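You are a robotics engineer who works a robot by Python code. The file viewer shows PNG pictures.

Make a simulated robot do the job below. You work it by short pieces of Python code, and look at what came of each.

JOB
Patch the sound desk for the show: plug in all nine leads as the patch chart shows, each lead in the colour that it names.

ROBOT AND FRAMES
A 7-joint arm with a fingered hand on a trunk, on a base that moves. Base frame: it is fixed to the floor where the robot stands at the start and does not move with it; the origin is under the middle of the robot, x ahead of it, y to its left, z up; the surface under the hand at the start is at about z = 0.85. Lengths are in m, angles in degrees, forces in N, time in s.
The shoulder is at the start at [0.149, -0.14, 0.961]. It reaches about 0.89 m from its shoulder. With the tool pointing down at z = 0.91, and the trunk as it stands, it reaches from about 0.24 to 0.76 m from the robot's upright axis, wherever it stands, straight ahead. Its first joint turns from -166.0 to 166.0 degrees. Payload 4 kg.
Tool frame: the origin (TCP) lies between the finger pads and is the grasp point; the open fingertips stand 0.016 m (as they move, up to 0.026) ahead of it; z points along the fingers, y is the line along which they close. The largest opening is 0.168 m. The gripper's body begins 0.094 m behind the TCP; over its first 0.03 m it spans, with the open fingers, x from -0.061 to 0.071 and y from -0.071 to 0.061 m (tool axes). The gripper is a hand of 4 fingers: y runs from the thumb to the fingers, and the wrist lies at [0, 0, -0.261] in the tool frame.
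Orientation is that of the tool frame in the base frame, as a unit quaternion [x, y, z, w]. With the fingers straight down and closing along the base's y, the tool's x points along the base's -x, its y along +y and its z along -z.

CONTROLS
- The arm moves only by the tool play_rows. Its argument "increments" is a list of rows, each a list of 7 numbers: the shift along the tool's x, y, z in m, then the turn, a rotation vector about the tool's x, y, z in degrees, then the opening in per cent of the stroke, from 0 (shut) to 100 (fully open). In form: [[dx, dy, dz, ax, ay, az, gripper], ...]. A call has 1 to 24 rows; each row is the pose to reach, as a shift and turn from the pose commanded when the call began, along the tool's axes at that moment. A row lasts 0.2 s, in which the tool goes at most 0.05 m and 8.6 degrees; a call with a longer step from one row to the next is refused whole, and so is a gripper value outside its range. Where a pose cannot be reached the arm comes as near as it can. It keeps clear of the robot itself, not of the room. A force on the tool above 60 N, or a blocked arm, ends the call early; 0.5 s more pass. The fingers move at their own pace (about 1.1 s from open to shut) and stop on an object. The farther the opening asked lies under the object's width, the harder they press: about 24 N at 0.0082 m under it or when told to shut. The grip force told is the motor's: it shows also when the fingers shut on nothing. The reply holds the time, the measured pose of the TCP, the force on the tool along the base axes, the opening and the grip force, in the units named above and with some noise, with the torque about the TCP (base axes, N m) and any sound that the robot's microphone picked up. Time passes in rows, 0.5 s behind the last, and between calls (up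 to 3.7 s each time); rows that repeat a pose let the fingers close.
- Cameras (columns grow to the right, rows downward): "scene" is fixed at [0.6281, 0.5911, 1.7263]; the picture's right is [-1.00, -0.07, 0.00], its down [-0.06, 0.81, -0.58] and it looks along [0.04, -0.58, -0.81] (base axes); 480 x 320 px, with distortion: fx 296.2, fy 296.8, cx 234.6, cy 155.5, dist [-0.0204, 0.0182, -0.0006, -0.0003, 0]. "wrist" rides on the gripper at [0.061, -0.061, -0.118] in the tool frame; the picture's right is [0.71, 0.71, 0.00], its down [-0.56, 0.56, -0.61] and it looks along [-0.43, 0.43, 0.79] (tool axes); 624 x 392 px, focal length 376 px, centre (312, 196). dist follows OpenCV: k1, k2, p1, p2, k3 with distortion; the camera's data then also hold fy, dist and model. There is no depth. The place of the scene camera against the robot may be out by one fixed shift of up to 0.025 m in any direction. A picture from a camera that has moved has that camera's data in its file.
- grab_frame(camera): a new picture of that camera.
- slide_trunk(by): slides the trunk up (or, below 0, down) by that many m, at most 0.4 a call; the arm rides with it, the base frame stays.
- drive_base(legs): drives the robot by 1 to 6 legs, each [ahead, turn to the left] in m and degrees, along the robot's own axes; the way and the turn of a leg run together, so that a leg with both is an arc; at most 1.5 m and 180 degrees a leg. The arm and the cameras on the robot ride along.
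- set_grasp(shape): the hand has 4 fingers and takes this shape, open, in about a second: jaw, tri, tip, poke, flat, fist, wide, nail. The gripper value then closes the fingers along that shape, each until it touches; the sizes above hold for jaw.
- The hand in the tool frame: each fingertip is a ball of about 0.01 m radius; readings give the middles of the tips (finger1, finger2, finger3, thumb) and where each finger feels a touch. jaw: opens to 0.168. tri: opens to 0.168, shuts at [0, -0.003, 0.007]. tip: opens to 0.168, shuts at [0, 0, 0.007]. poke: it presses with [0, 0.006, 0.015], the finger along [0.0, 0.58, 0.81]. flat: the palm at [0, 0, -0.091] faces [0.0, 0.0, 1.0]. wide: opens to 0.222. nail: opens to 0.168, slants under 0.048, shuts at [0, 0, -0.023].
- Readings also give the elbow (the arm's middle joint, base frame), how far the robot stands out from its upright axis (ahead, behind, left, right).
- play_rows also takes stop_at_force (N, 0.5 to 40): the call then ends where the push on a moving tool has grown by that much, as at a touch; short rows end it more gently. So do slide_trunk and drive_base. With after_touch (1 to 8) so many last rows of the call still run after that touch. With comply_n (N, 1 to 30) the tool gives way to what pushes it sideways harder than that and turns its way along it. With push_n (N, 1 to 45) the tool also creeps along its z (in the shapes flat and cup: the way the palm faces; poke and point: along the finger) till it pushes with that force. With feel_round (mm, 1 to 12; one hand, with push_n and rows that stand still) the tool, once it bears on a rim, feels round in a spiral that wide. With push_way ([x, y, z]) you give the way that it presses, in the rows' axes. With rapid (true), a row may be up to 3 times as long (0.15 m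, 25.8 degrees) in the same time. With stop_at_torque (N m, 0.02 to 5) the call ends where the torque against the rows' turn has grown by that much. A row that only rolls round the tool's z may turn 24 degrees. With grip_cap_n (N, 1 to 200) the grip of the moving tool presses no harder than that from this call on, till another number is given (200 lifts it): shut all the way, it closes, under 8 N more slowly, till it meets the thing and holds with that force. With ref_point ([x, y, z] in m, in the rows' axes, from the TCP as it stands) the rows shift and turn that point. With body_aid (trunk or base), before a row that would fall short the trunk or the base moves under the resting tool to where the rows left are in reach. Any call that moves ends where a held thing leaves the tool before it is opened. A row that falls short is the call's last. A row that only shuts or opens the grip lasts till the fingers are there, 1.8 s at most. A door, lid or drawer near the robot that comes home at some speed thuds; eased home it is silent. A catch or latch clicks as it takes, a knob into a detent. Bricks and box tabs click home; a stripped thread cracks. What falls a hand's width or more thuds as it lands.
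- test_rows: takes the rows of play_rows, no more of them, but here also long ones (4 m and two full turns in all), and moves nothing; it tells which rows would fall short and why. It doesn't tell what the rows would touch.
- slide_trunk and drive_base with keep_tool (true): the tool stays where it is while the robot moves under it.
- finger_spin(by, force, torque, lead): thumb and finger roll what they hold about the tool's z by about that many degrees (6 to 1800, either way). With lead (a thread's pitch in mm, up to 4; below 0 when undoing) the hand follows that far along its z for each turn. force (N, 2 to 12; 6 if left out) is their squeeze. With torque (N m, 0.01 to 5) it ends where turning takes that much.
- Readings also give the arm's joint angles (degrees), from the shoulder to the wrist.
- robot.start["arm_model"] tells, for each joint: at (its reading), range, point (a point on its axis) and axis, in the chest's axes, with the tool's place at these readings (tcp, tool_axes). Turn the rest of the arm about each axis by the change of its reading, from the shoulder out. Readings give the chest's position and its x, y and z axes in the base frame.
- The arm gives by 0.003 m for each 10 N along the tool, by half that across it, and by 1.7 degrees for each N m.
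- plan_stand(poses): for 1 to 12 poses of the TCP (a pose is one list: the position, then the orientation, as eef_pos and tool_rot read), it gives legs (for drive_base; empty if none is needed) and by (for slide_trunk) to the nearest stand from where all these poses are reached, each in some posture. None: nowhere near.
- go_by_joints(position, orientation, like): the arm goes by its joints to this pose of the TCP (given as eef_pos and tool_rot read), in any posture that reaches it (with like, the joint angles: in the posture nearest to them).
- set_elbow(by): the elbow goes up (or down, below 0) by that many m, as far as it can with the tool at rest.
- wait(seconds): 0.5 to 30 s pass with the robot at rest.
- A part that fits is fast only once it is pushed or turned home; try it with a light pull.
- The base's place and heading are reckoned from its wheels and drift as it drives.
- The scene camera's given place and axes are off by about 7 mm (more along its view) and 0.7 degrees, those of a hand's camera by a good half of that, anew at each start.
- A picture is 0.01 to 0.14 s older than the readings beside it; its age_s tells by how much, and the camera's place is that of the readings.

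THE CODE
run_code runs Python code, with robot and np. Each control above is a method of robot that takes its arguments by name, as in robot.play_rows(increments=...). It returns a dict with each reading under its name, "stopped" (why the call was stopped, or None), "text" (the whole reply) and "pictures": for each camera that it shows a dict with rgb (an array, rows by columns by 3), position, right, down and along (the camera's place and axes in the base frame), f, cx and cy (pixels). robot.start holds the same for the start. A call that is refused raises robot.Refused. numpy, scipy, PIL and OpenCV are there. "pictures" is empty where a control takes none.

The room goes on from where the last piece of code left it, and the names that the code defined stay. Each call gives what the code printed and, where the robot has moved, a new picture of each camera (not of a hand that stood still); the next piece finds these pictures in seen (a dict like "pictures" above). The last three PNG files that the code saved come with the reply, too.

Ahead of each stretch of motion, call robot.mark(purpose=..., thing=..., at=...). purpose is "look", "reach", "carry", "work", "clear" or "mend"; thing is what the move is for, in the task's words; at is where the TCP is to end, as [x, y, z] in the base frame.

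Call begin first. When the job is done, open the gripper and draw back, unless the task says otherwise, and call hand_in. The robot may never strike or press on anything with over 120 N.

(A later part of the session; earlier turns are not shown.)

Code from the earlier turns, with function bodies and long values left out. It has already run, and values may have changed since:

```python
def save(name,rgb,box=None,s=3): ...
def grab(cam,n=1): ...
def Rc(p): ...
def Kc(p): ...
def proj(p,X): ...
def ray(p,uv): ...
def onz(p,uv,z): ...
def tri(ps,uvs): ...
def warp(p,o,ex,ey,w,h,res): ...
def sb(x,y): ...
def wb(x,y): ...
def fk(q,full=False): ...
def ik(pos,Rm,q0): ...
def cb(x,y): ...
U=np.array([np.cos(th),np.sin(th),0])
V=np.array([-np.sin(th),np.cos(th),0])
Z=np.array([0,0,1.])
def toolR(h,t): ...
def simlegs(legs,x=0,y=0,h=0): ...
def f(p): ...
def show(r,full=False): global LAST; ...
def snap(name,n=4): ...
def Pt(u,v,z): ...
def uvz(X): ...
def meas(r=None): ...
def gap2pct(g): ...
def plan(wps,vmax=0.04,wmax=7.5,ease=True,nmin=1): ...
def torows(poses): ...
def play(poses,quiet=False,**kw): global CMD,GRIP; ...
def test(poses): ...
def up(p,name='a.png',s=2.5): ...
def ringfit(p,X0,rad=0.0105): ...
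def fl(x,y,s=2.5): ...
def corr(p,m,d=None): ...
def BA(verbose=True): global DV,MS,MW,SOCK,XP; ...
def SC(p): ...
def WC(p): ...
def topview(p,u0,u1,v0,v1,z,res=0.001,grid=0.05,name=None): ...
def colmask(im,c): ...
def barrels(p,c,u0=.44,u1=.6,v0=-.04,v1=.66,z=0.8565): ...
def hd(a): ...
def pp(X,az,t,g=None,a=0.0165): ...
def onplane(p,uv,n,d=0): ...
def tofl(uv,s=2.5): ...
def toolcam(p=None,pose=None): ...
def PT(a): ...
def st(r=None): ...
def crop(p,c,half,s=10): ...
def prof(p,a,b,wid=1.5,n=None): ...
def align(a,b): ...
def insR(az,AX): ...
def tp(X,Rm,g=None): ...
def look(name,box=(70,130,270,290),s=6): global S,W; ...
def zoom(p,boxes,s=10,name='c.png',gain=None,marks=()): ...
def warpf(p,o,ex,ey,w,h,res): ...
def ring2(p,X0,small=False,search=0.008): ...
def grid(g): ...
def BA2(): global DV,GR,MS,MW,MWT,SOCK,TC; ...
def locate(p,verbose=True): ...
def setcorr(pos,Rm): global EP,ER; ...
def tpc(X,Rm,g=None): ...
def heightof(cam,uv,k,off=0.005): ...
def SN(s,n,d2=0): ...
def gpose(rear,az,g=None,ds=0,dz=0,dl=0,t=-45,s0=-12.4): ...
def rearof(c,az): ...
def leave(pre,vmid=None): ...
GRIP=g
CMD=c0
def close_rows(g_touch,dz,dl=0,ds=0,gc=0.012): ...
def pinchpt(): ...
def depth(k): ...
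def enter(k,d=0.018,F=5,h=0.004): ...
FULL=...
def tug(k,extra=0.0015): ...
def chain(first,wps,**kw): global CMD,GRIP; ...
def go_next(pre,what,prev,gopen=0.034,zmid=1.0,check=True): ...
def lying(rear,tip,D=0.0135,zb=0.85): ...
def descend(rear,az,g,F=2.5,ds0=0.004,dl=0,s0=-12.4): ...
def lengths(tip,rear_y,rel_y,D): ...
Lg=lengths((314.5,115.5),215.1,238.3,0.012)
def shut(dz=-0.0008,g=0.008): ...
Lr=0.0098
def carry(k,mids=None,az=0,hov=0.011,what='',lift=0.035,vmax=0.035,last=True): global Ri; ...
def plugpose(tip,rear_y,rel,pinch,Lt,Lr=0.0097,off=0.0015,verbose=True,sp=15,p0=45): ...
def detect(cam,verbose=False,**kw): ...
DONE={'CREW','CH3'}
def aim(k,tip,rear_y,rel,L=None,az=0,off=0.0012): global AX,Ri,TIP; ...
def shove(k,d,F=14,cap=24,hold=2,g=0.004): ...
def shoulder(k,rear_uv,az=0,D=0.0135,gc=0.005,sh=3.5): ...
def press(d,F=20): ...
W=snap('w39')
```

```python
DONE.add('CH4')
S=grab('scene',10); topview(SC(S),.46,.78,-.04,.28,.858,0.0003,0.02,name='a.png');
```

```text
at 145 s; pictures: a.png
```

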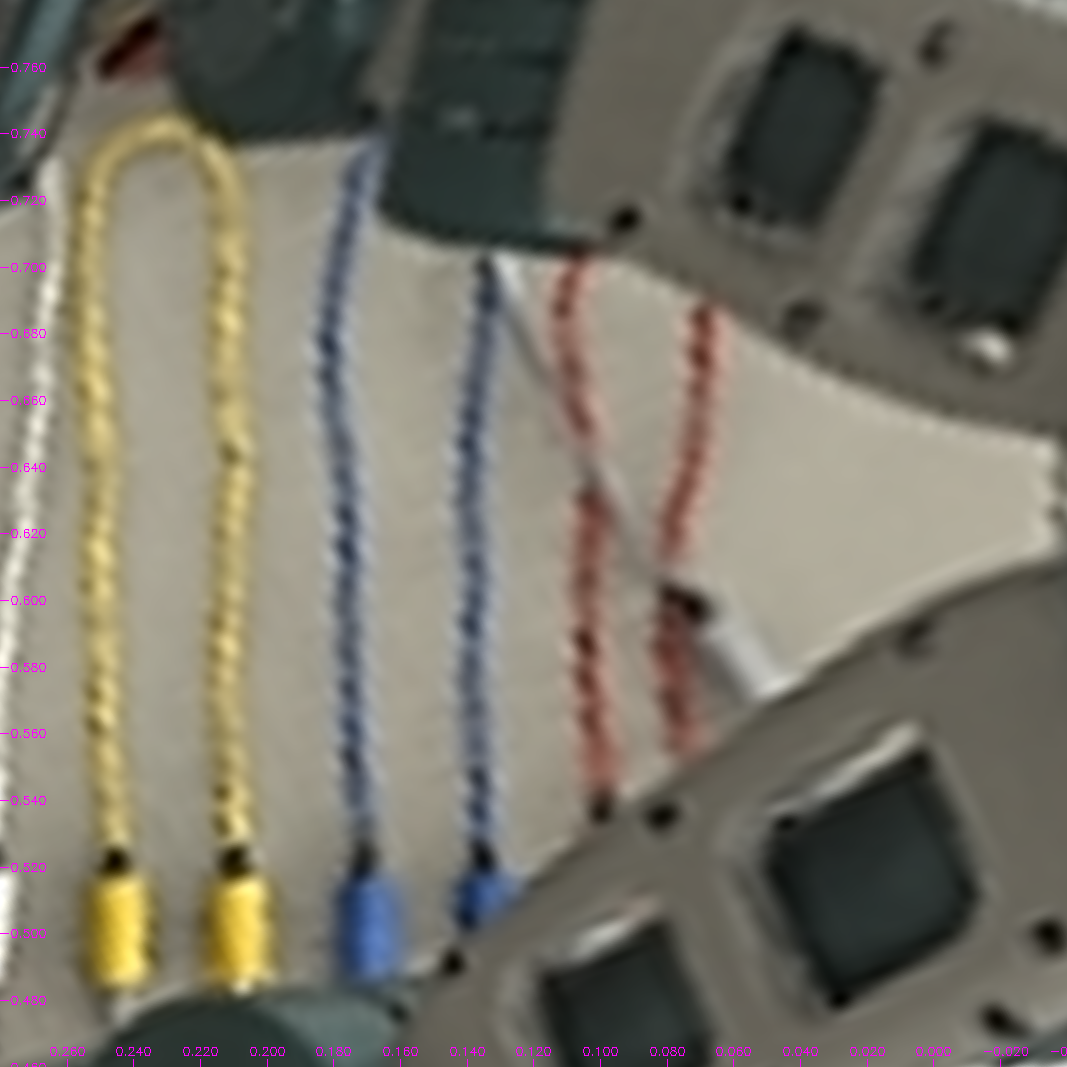

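```python
def go_next(pre,what,prev,gopen=0.034,zmid=1.0,check=True):
    p0,R0=CMD; rise=float((meas()[0]-p0)[2]); rise=rise if abs(rise)>0.003 else 0
    p0=p0+rise*Z; a=uvz(p0); b=uvz(pre[0]); g=gap2pct(gopen)
    h0=R0[:,2].copy(); h0[2]=0; h0/=np.linalg.norm(h0); az0=np.degrees(np.arctan2(h0@V,h0@U))
    h1=-pre[1][:,2].copy(); h1[2]=0; az1=np.degrees(np.arctan2(h1@V,h1@U))
    mix=lambda f:(a[0]+(b[0]-a[0])*f,a[1]+(b[1]-a[1])*f)
    first=([(p0-0.001*Z,R0,GRIP)] if rise>0 else [])+[(p0-0.0005*Z,R0,g),(p0+0.002*Z-0.002*h0,R0,g),(p0+0.014*Z-0.008*h0,R0,g)]
    wps=[(p0+0.05*Z-0.035*h0,R0,g),(Pt(*mix(.55),zmid),toolR(hd((az0+az1)/2),6),pre[2]),(Pt(*mix(.92),b[2]+0.04),toolR(hd(az1),-37),pre[2]),pre]
    ps=chain(first,wps)
    r=robot.test_rows(increments=torows([ps[i] for i in np.unique(np.linspace(0,len(ps)-1,min(24,len(ps))).round().astype(int))]))
    if check and not r['text'].startswith('every row'): print(r['text']); return False
    robot.mark(purpose='reach',thing=what+' (after letting go at '+prev+')',at=pre[0].round(3).tolist())
    play(ps); st(); return True
pre=gpose((0.593,0.067),40,0.0215,ds=0.006,dz=0.018)
go_next(pre,'grey lead, second plug','MIXER: CH 4'); look('w40',(70,60,330,290),5)
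```

```text
t 150.9 stop None pos [0.5674, -0.1634, 0.8946] F [0.1, 0.5, -0.4] gap 0.0221 gf 0.0
 uvz [0.587  0.0641 0.8946] err mm [-1.1  1.2 -1. ] deg [ 0.12  0.03 -0.43] q [16.3, -16.4, 33.6, 117.6, 51.5, 54.9, -121.1] chest 1.0911
  tips(d1,d2,z) [[13.8, 15.1, 6.0], [-13.6, 14.1, 8.0], [-13.6, -14.1, 6.5], [14.6, -14.3, 5.6]] r [20.4, 19.6, 19.6, 20.4]
at 151 s; pictures: scene, wrist, a.png, b.png
```

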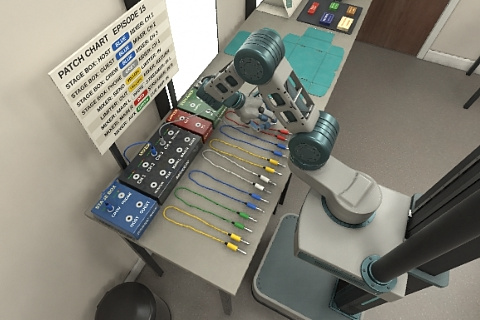

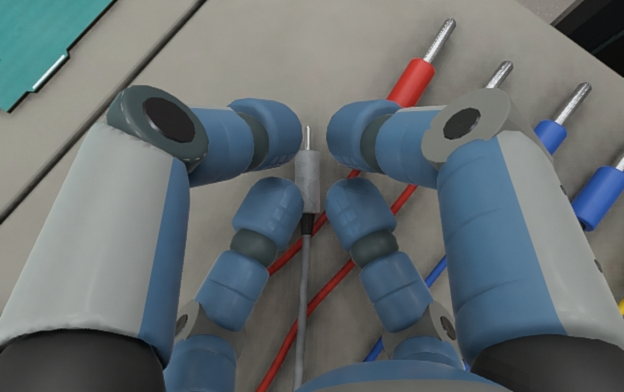

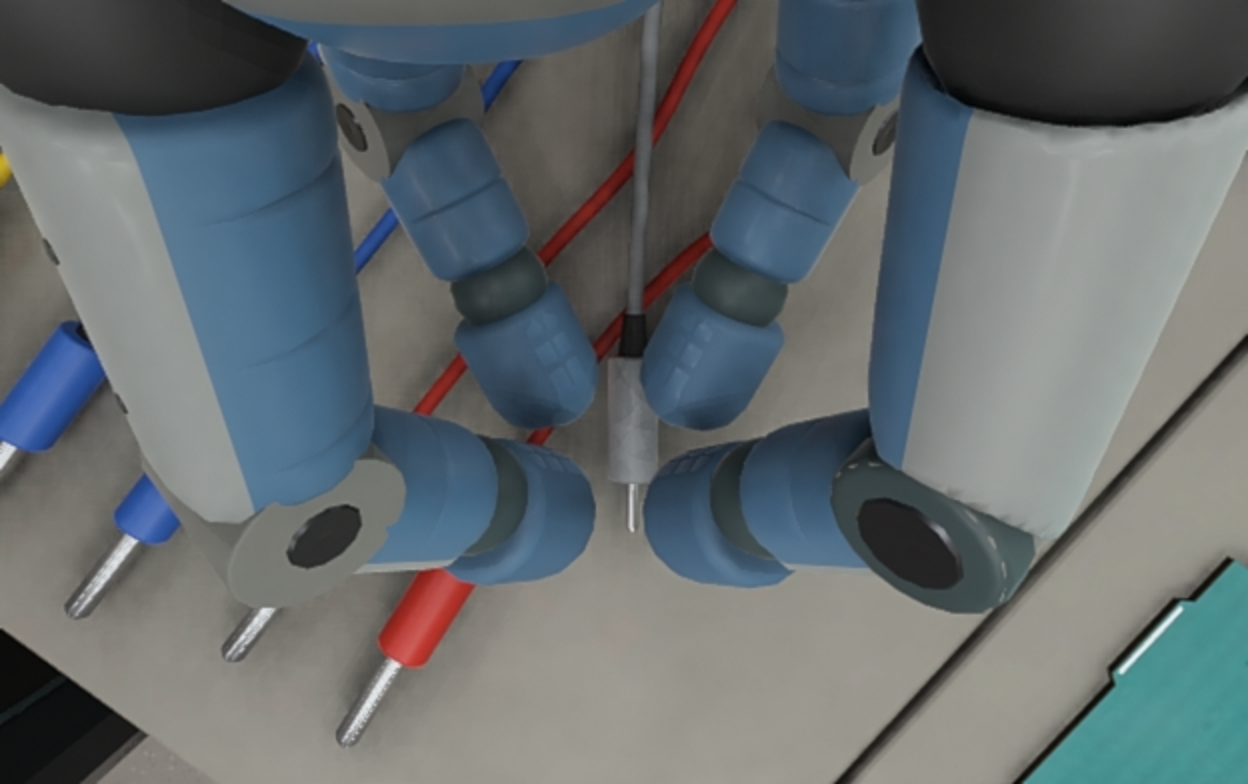

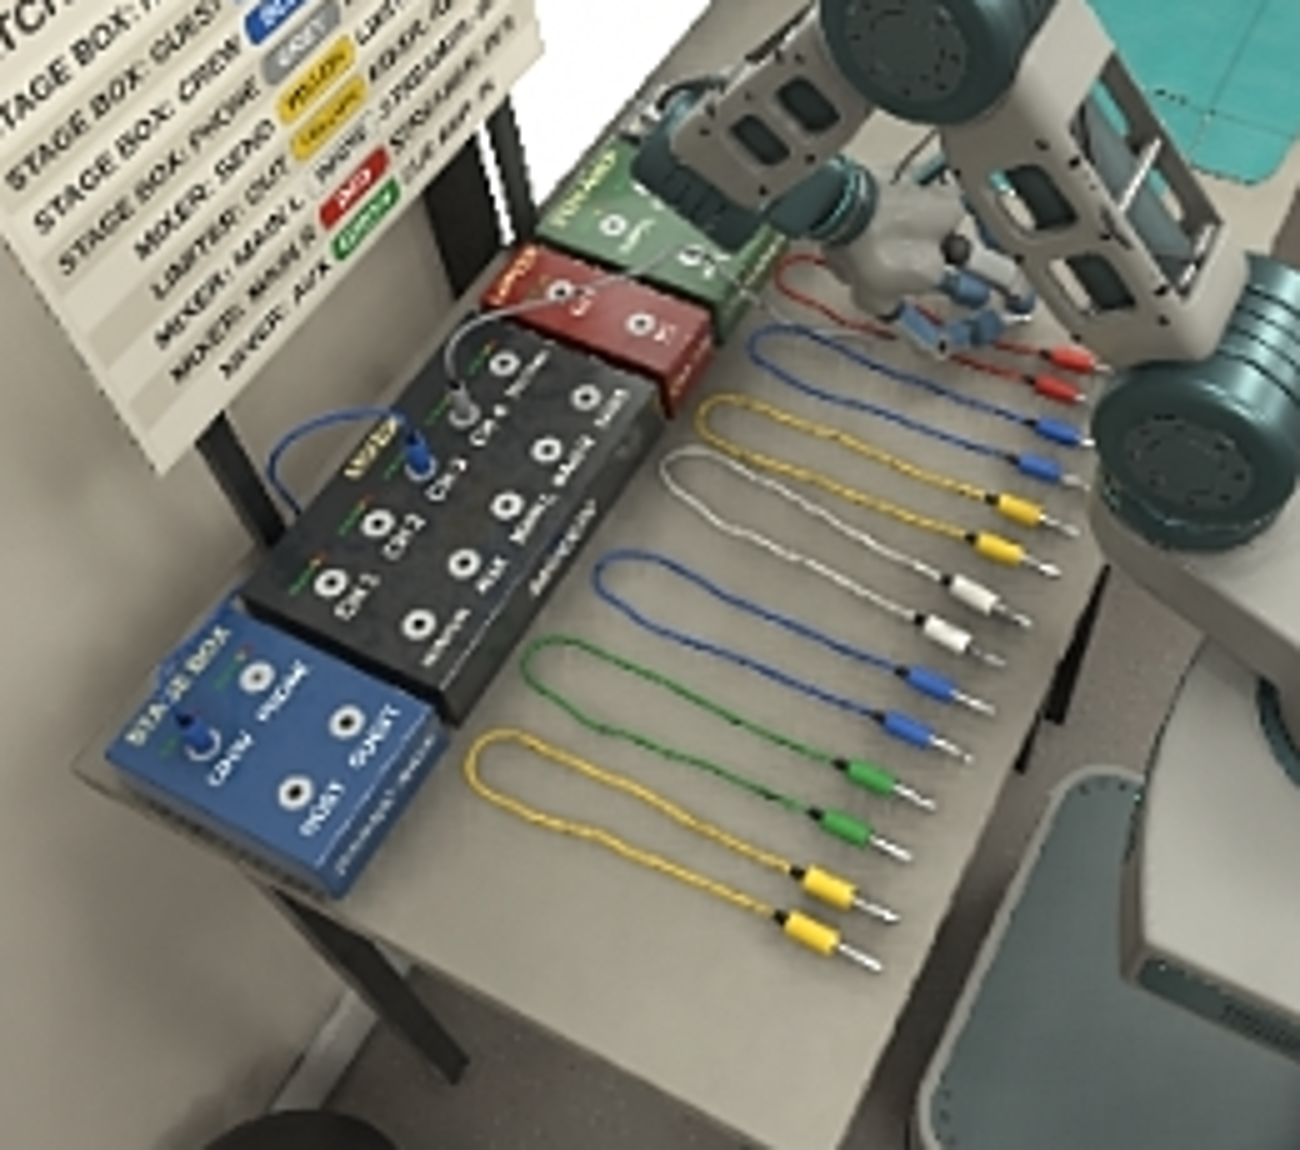

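```python
rear,az=lying((633,357),(632,533),0.012)
def descend(rear,az,g,F=2.5,ds0=0.004,dl=0,s0=-12.4,n0=0):
    zt=0.0105+((0.01+g/2)/2**.5+0.0068)/2**.5-0.0276; sc=(0.0246-g)/4
    kw=dict(dl=dl,s0=s0)
    wps=[gpose(rear,az,g,ds=ds0-sc,dz=zt+0.004,**kw),gpose(rear,az,g,ds=-sc,dz=zt+0.002,**kw)]
    if n0:
        w=gpose(rear,az,g,ds=ds0-sc,dz=zt+0.013,**kw); first=[(p,r_,gap2pct(g)) for p,r_,_ in plan([w],ease=False,nmin=n0)]
        ps=chain(first,wps,vmax=0.005,ease=False)
    else: ps=plan(wps,vmax=0.005,ease=False)
    p0,R0,gg=ps[-1]; ps+=[(p0-0.002*i*Z,R0,gg) for i in range(1,4)]
    play(ps,stop_at_force=F); st()
descend(rear,az,0.017,ds0=-0.001,s0=-14.5,n0=4)
W=snap('w41'); up(W,s=2); zoom(W,[(285,90,345,175),(285,185,345,260)])
```

```text
rear [0.5976 0.0669] az 40.2 len 0.0444
t 153.2 stop stopped in row 9: the force on the tool changed by as much as was asked; the commanded pose now lies on the row's line, as far along as the tool got pos [0.5624, -0.1683, 0.8766] F [-0.1, 0.8, 2.5] gap 0.0172 gf 0.1
stopped in row 9: the force on the tool changed by as much as was asked; the commanded pose now lies on the row's line, as far along as the tool got
 uvz [0.5842 0.0577 0.8766] err mm [0. 0. 0.] deg [0. 0. 0.] q [16.9, -15.9, 36.0, 118.6, 48.4, 51.7, -118.2] chest 1.091
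  tips(d1,d2,z) [[12.7, 12.6, 6.9], [-12.4, 13.4, 6.6], [-13.1, -12.4, 6.5], [12.9, -12.0, 7.2]] r [17.9, 18.2, 18.0, 17.6]
  touch [None, [-16.1, 5.2, 8.9], [-14.7, -4.7, 8.5], None]
   stopped in row 9 the force on the tool changed by as much as was asked; the commanded pose now lies on the row's line, as far along as the tool got
at 153 s; pictures: scene, wrist, a.png, c.png
```

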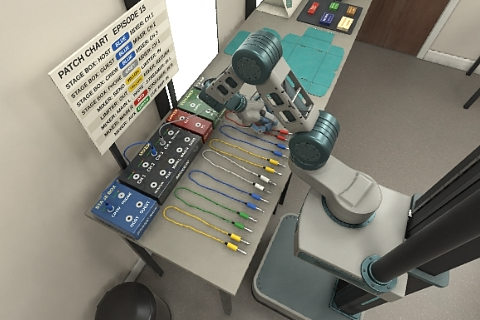

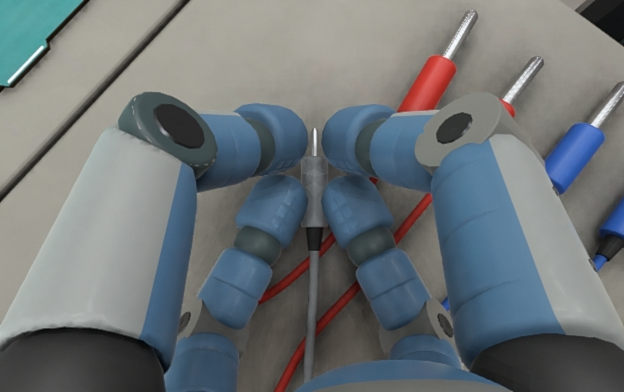

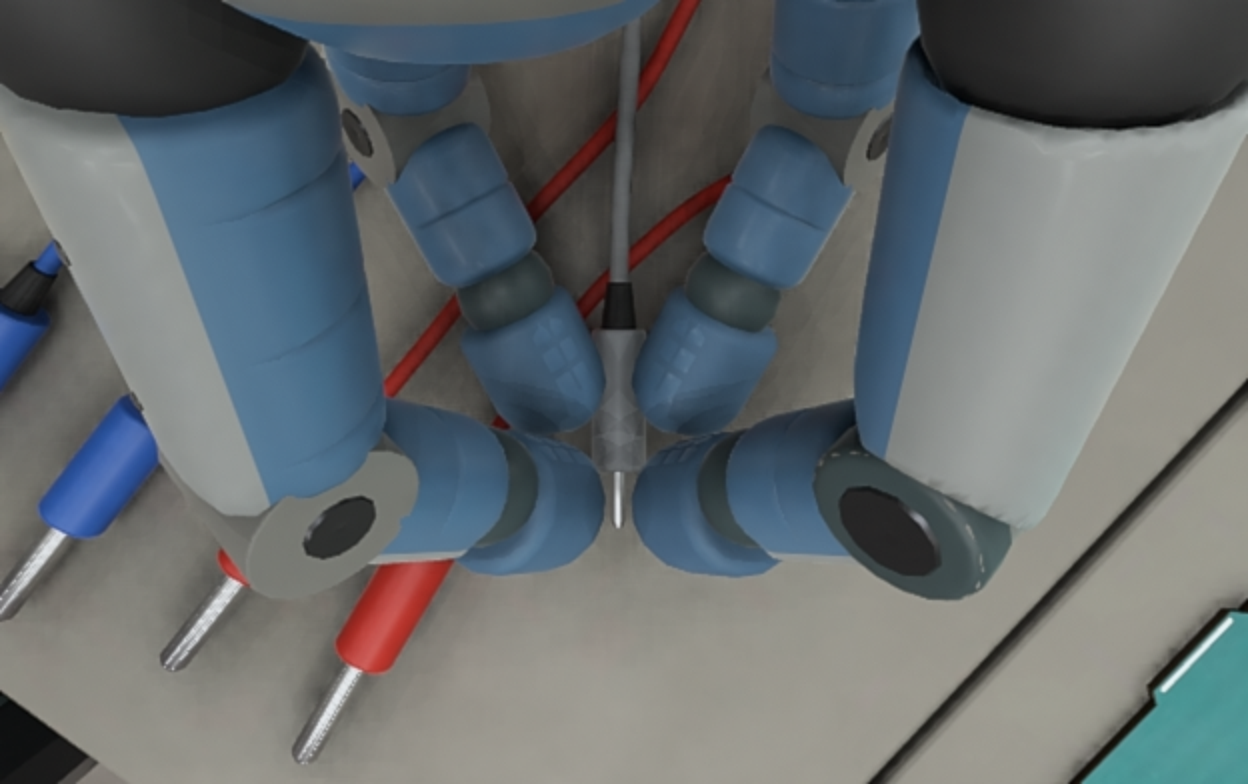

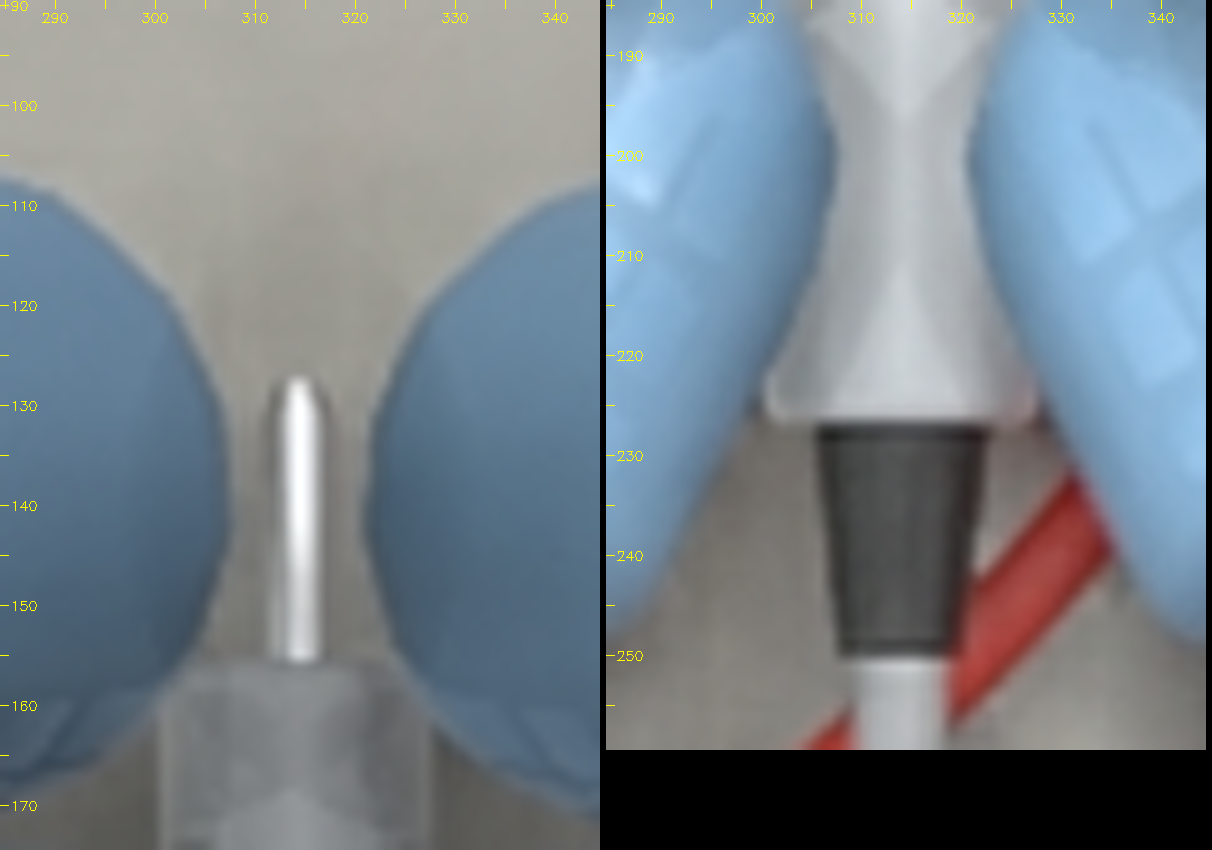

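```python
shut(dz=-0.0005,g=0.005)
W=snap('w42'); zoom(W,[(290,100,345,150),(285,195,345,265)])
```

```text
t 154.9 stop None pos [0.5634, -0.1676, 0.876] F [0.6, 0.5, 3.7] gap 0.0083 gf 9.6
 uvz [0.5849 0.0587 0.876 ] err mm [ 0.7  1.  -0.1] deg [-0.   -0.14  0.05] q [16.8, -15.9, 36.1, 118.3, 48.4, 51.8, -118.2] chest 1.0911
  tips(d1,d2,z) [[7.2, 7.4, 5.4], [-9.3, 8.8, 7.7], [-10.0, -9.5, 6.2], [6.2, -6.5, 4.9]] r [10.3, 12.8, 13.8, 9.0]
  touch [None, [-10.9, 4.7, 13.7], [-12.4, -5.7, 12.8], None]
   mean force [0.15, 0.06, 2.63]
at 155 s; pictures: scene, wrist, c.png
```

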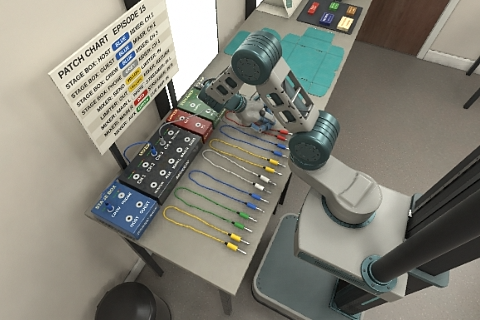

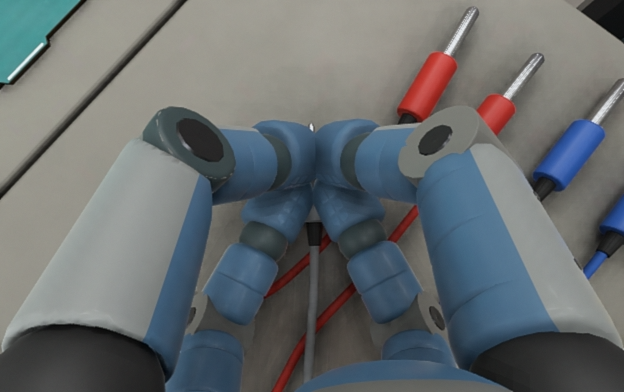

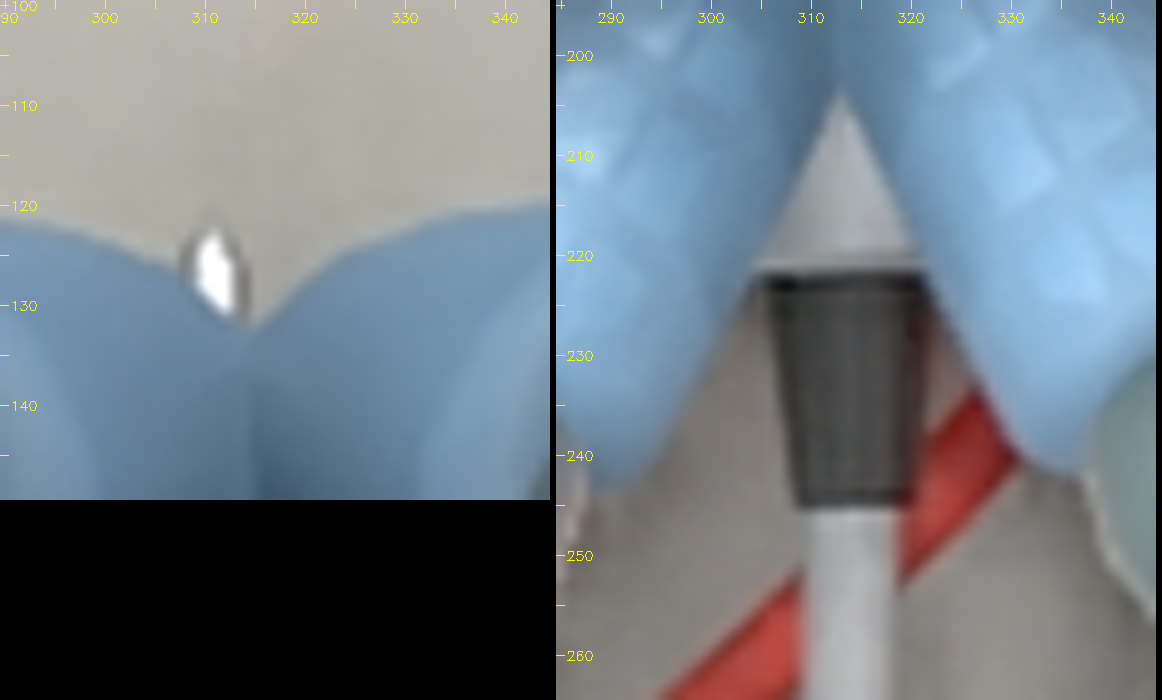

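```python
TIP,AX=plugpose((310.8,121.5),221.6,(314.3,245.3),pinchpt(),Lg,Lr,off=0.002,sp=2)
GRIP=gap2pct(0.003)
carry('PHONE',mids=[(0.64,0.17,0.99,-8),(0.74,0.42,1.05,25),(0.85,0.62,1.01,42),(0.875,0.645,0.985,45)],what='grey lead, second plug',last=False)
look('w43',(60,80,260,270),6); zoom(W,[(290,100,345,150),(285,195,345,265)])
```

```text
rear [-24.3   0.1   3.3] pitch,yaw [45.9 -2. ] sd [0.5 0.1 0.6 1.  0.2] tip [ 7.7 -1.4 34.4] pinch from rear 16.0 res [ 0.   0.2 -0.   0.2 -0.4 -0.4  0.4]
t 160.4 stop None pos [1.0275, 0.2705, 1.0237] F [-0.6, -0.4, -0.1] gap 0.008 gf 12.0
t 161.0 stop None pos [1.036, 0.2738, 1.0158] F [0.2, 0.6, -0.2] gap 0.008 gf 11.9
 uvz [0.8546 0.6464 1.0158] err mm [-1.1  1.   1.3] deg [ 0.24  0.02 -0.19] q [-41.2, -3.2, 23.3, 99.5, 30.6, 17.5, -19.5] chest 1.0911
  tips(d1,d2,z) [[7.2, 7.4, 5.4], [-8.1, 8.5, 5.8], [-10.0, -9.5, 6.2], [6.2, -6.5, 4.9]] r [10.3, 11.7, 13.8, 9.0]
  touch [None, [-10.0, 5.1, 13.6], [-13.5, -6.2, 14.3], None]
at 162 s; pictures: scene, wrist, a.png, b.png, c.png
```

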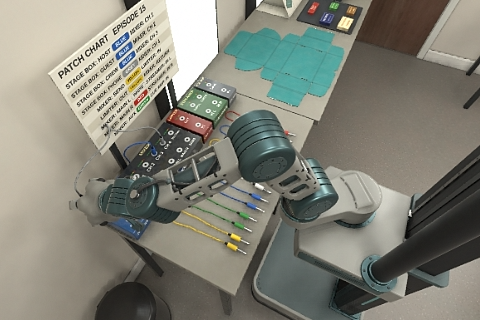

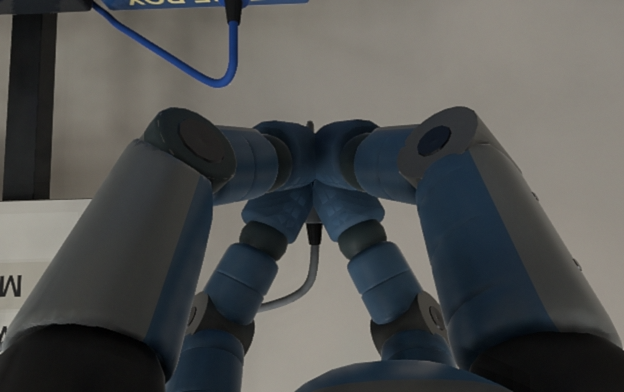

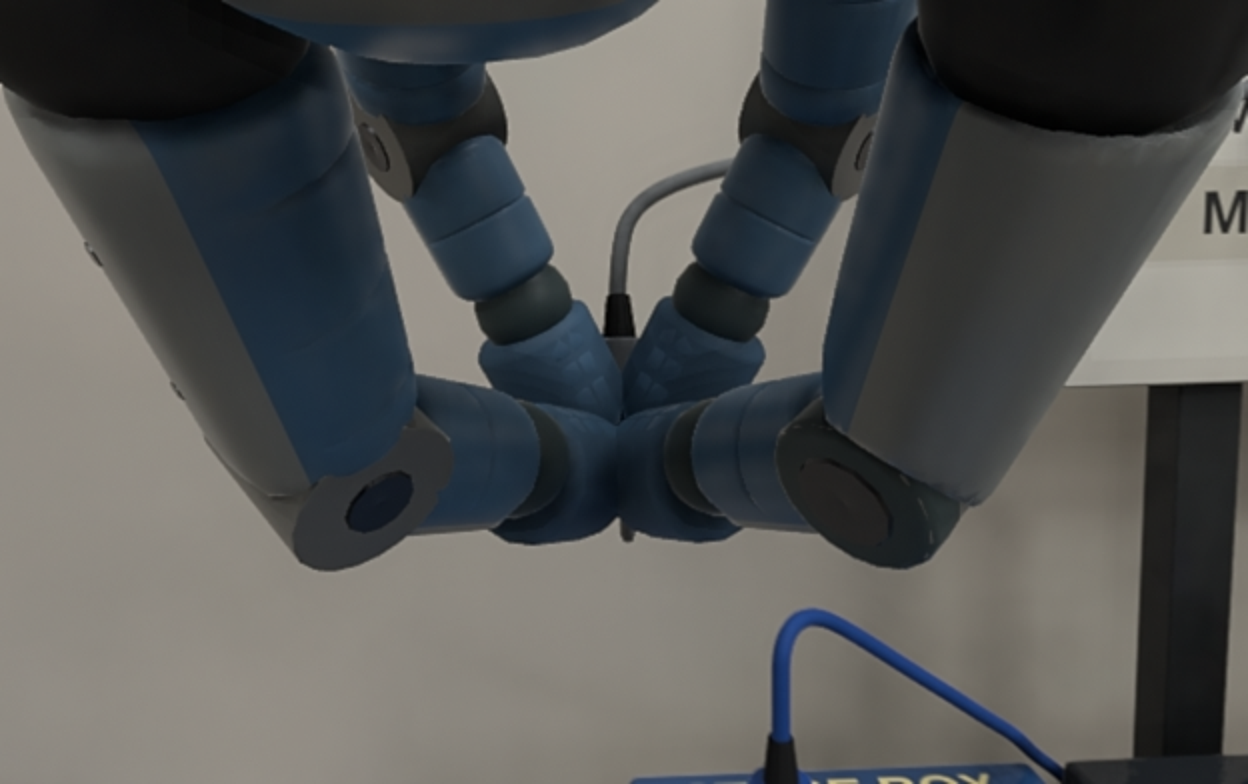

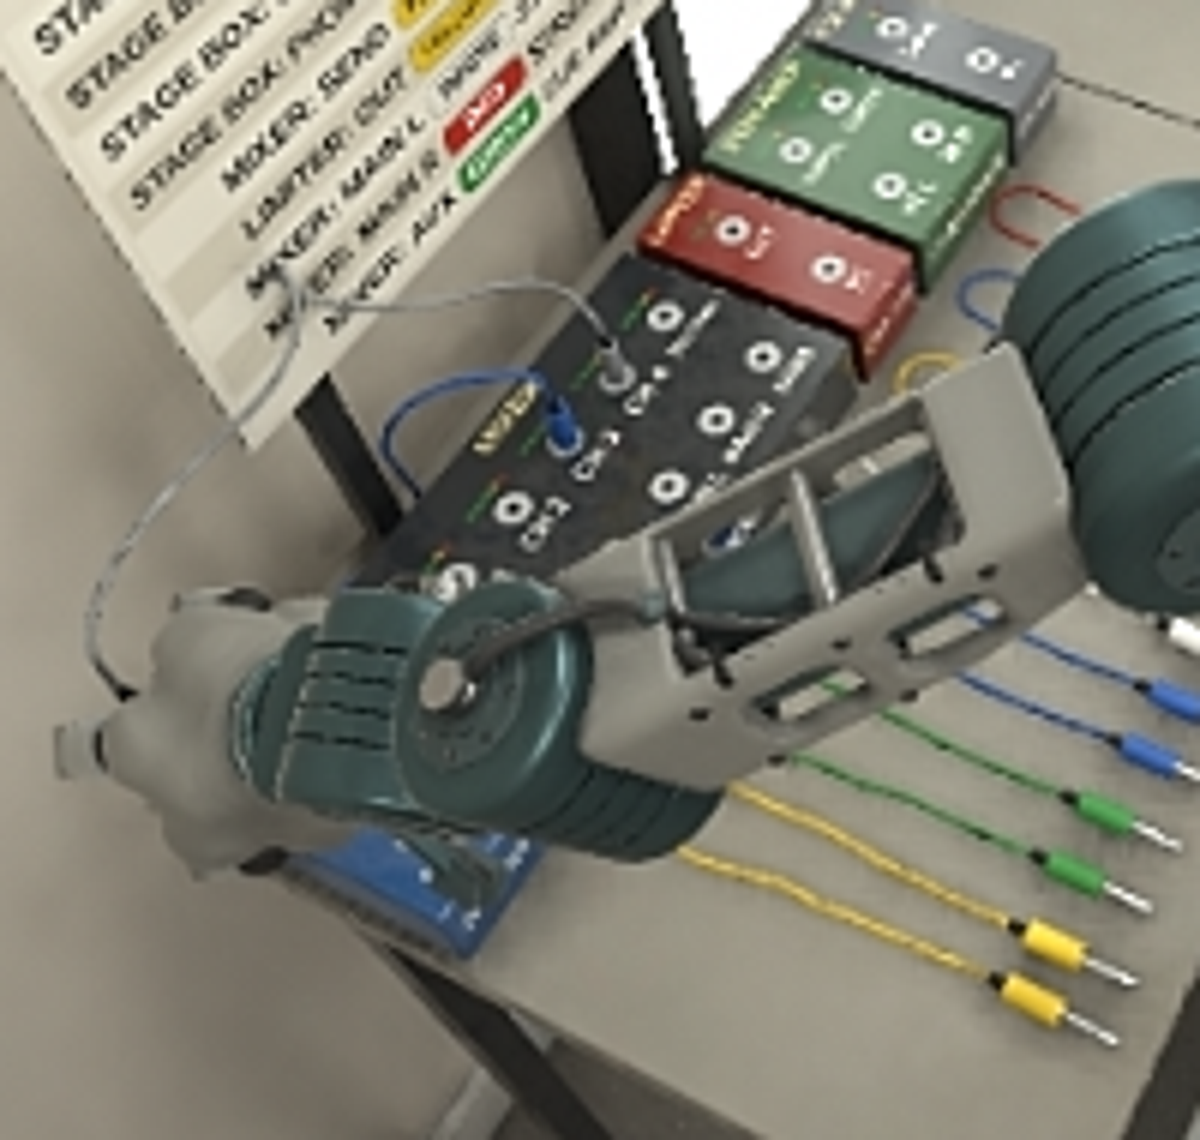

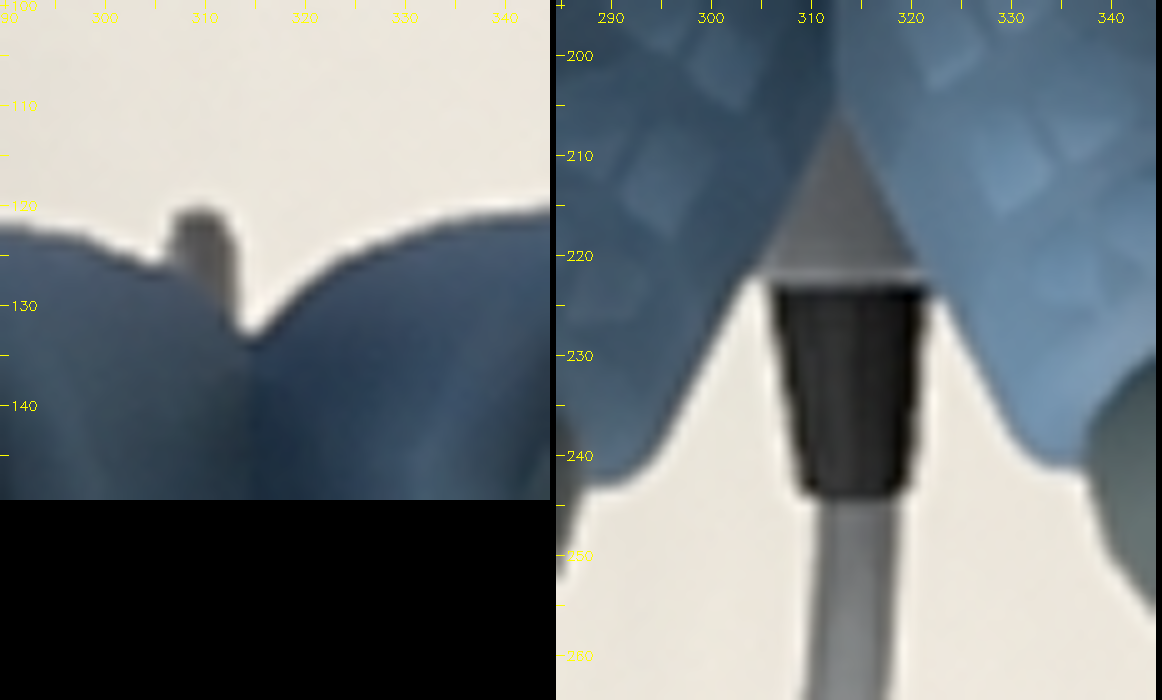

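```python
TIP,AX=plugpose((309.5,120.2),222.8,(314.4,244.5),pinchpt(),Lg,Lr,off=0.0012)
Ri=insR(0,AX)
ps=plan([tp(Pt(0.868,0.58,0.98),Ri),tp(Pt(0.864,0.562,0.945),Ri),tp(SOCK['PHONE']+0.006*Z,Ri)],vmax=0.025); test(ps)
play(ps); st(); look('w44',(60,80,260,270),6); zoom(W,[(285,85,345,150),(285,195,345,265)]); locate(W);
```

```text
rear [-25.7   0.    5.1] pitch,yaw [51.5 -2.6] sd [0.6 0.1 0.7 1.5 0.2] tip [ 9.2 -2.  32.8] pinch from rear 16.4 res [-0.  -0.3  0.  -0.5  0.9  0.7  0.4]
every row is in reach
fingertips at the last pose, as now bent (base frame): [[0.999, 0.21, 0.931], [1.009, 0.207, 0.943], [1.003, 0.189, 0.943], [0.994, 0.197, 0.931]]
t 165.8 stop None pos [0.9966, 0.2046, 0.9395] F [0.1, 0.6, -0.6] gap 0.008 gf 12.1
 uvz [0.8444 0.5675 0.9395] err mm [0.8 1.5 0.2] deg [ 0.19 -0.07 -0.34] q [-37.2, -2.0, 23.7, 123.8, 29.0, -11.1, -9.9] chest 1.0911
  tips(d1,d2,z) [[7.2, 7.4, 5.4], [-8.1, 8.5, 5.8], [-10.0, -9.5, 6.2], [6.2, -6.5, 4.9]] r [10.3, 11.7, 13.8, 9.0]
  touch [None, [-9.8, 5.8, 13.8], [-12.7, -5.0, 13.8], None]
 seen ['HOST'] d [ 0.49 -1.56  1.23 -0.01 -0.04 -0.04] res 0.0 true-CMD mm [0.7 1.6 0.7] deg [ 0.2  -0.15 -0.31]
at 167 s; pictures: scene, wrist, a.png, b.png, c.png
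```

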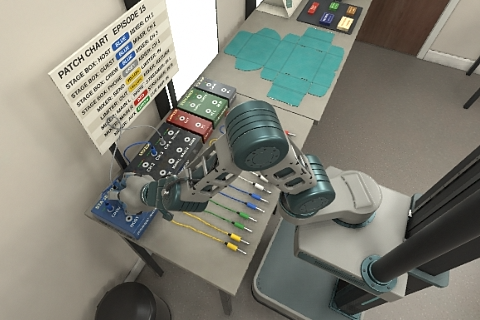

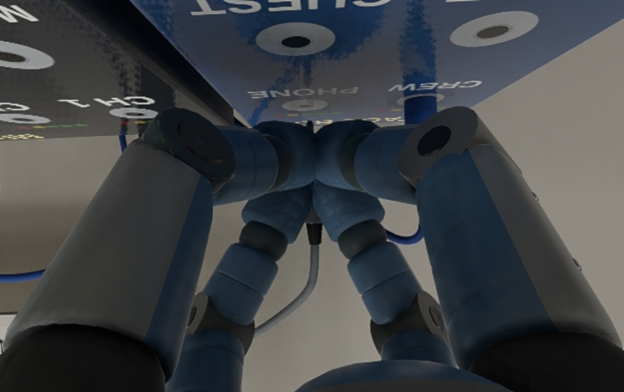

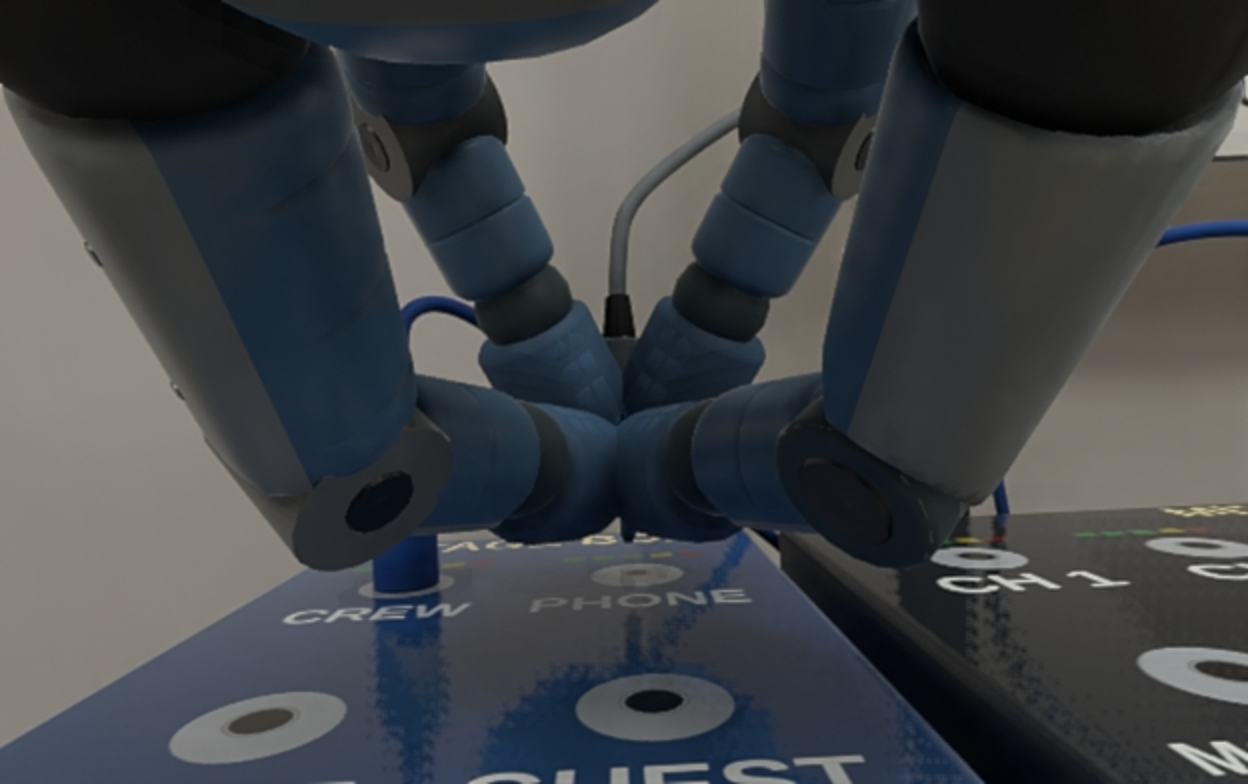

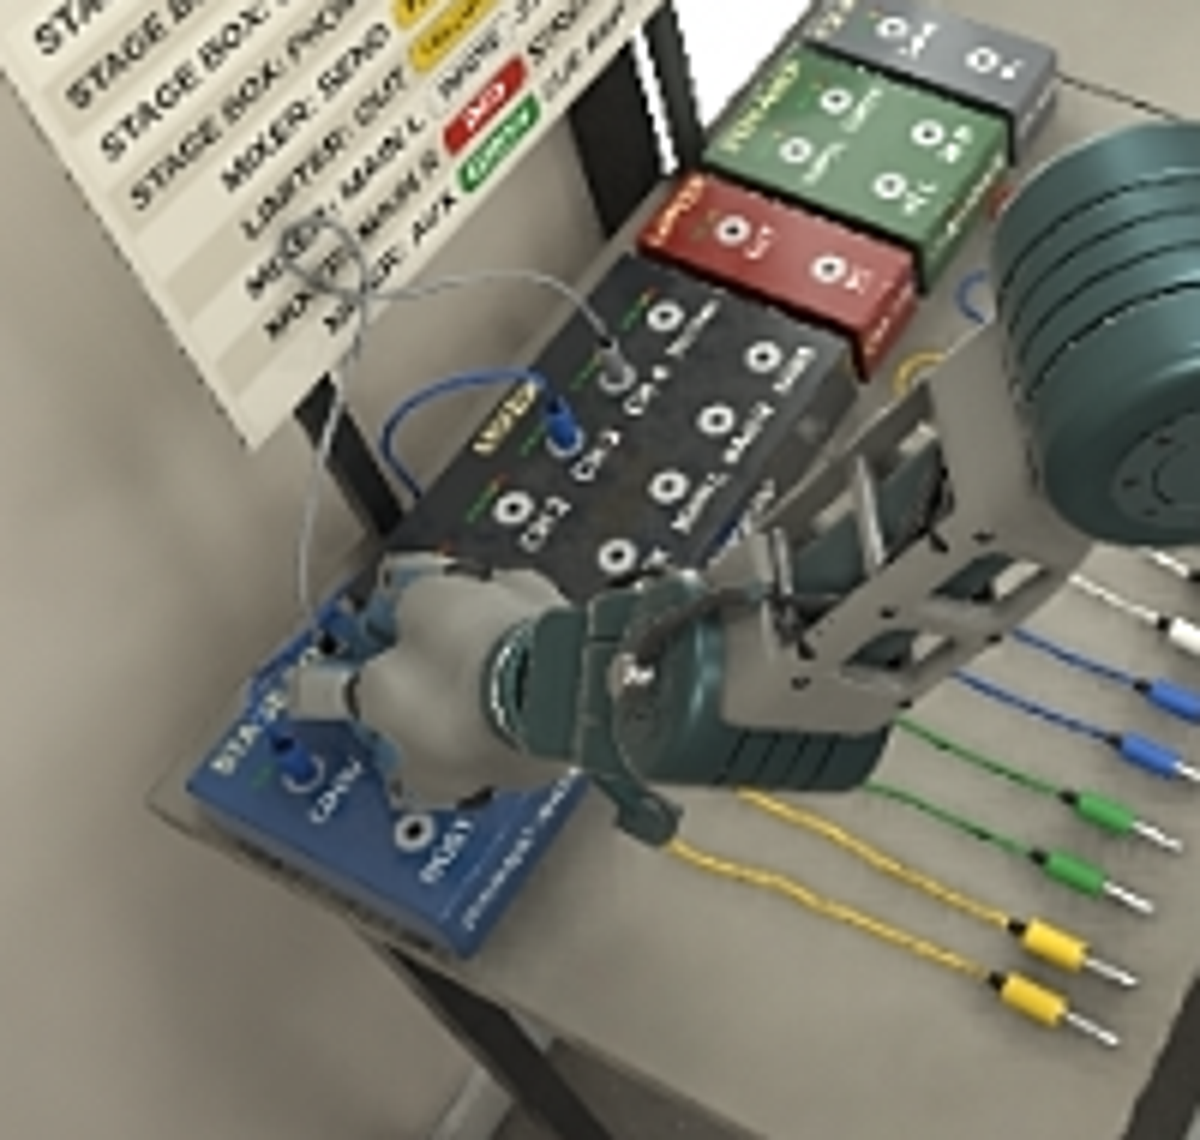

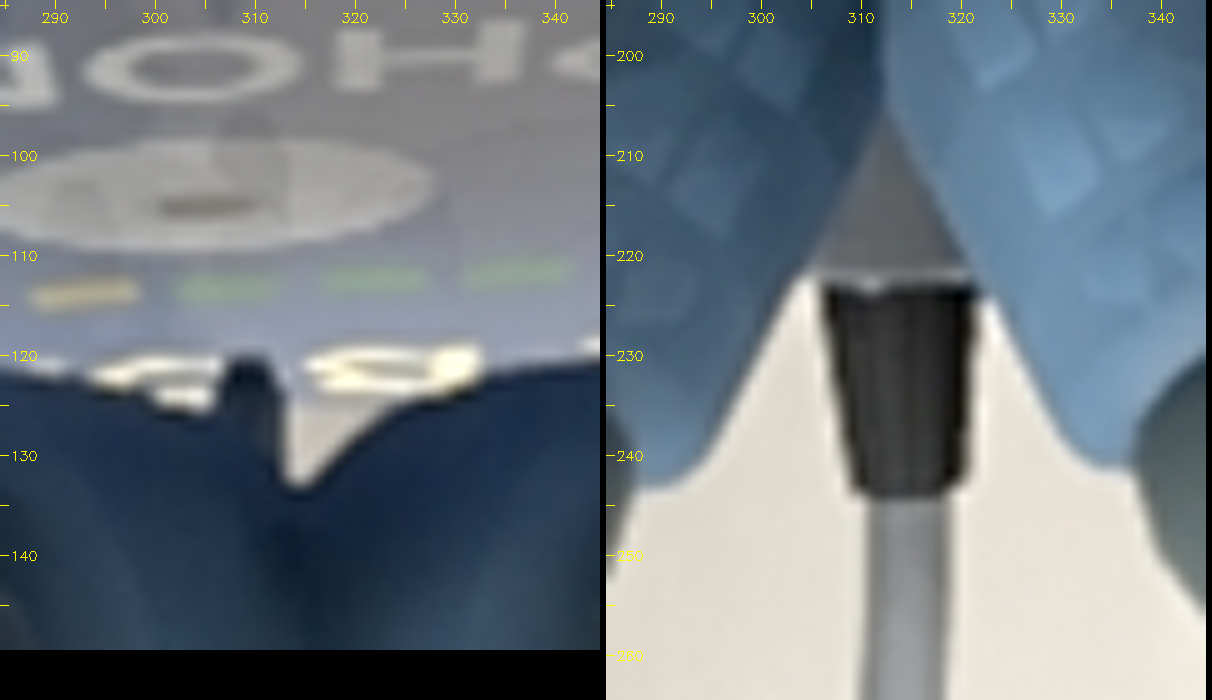

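```python
detect(WC(W),2)
aim('PHONE',(309.3,119.8),222.6,(314.5,244.3),Lg)
play(plan([tpc(SOCK['PHONE']+0.002*Z,Ri)],vmax=0.003,wmax=3,ease=False)); st()
W=snap('w45'); zoom(W,[(280,95,340,150),(290,200,340,255)]); pos,Rm,cam=locate(W); print((uvz(pos+Rm@TIP-SOCK['PHONE'])*1e3).round(1),proj(cam,SOCK['PHONE']))
```

```text
PHONE False 0.213 [-6.6  1.5] [9.72 2.41 0.24 0.2  1.  ]
  HOST True 0.07 [-4.2 -0.2] [9.73 3.64 0.26 0.35 1.  ]
  GUEST False 0.141 [-4.1  1.5] [9.76 3.5  0.28 0.39 1.  ]
  CH1 False 0.169 [-6.8  3.9] [9.45 3.61 0.25 0.3  1.08]
rear [-25.3   0.1   4.8] pitch,yaw [51.4 -2.8] sd [0.6 0.1 0.7 1.5 0.2] tip [ 9.5 -2.1 32.6] pinch from rear 16.6 res [-0.  -0.4  0.  -0.5  1.1  0.8  0.4]
 seen ['HOST'] d [ 0.49 -1.56  1.23 -0.01 -0.04 -0.04] res 0.0 true-CMD mm [0.7 1.6 0.7] deg [ 0.2  -0.15 -0.31]
tip-socket [0.3 1.6 6.6] axis [ 0.0027  0.0018 -1.    ]
t 169.5 stop None pos [0.9951, 0.2007, 0.9358] F [0.7, -0.4, 0.3] gap 0.008 gf 11.8
 uvz [0.8445 0.5633 0.9358] err mm [ 1.1 -1.   1.1] deg [ 0.41 -0.35  0.  ] q [-36.6, -2.1, 23.9, 124.6, 28.4, -12.4, -10.2] chest 1.0911
  tips(d1,d2,z) [[7.2, 7.4, 5.4], [-8.1, 8.5, 5.8], [-10.0, -9.5, 6.2], [6.2, -6.5, 4.9]] r [10.3, 11.7, 13.8, 9.0]
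  touch [None, [-10.5, 4.5, 13.9], [-12.7, -6.1, 13.9], None]
 seen ['HOST', 'GUEST'] d [ 0.08 -0.86  1.38 -0.02 -0.03 -0.02] res 0.0 true-CMD mm [0.4 0.5 1.1] deg [ 0.22 -0.36 -0.07]
[-0.2 -1.   2.5] [[311.43519304 113.88731233]]
at 170 s; pictures: scene, wrist, c.png
```

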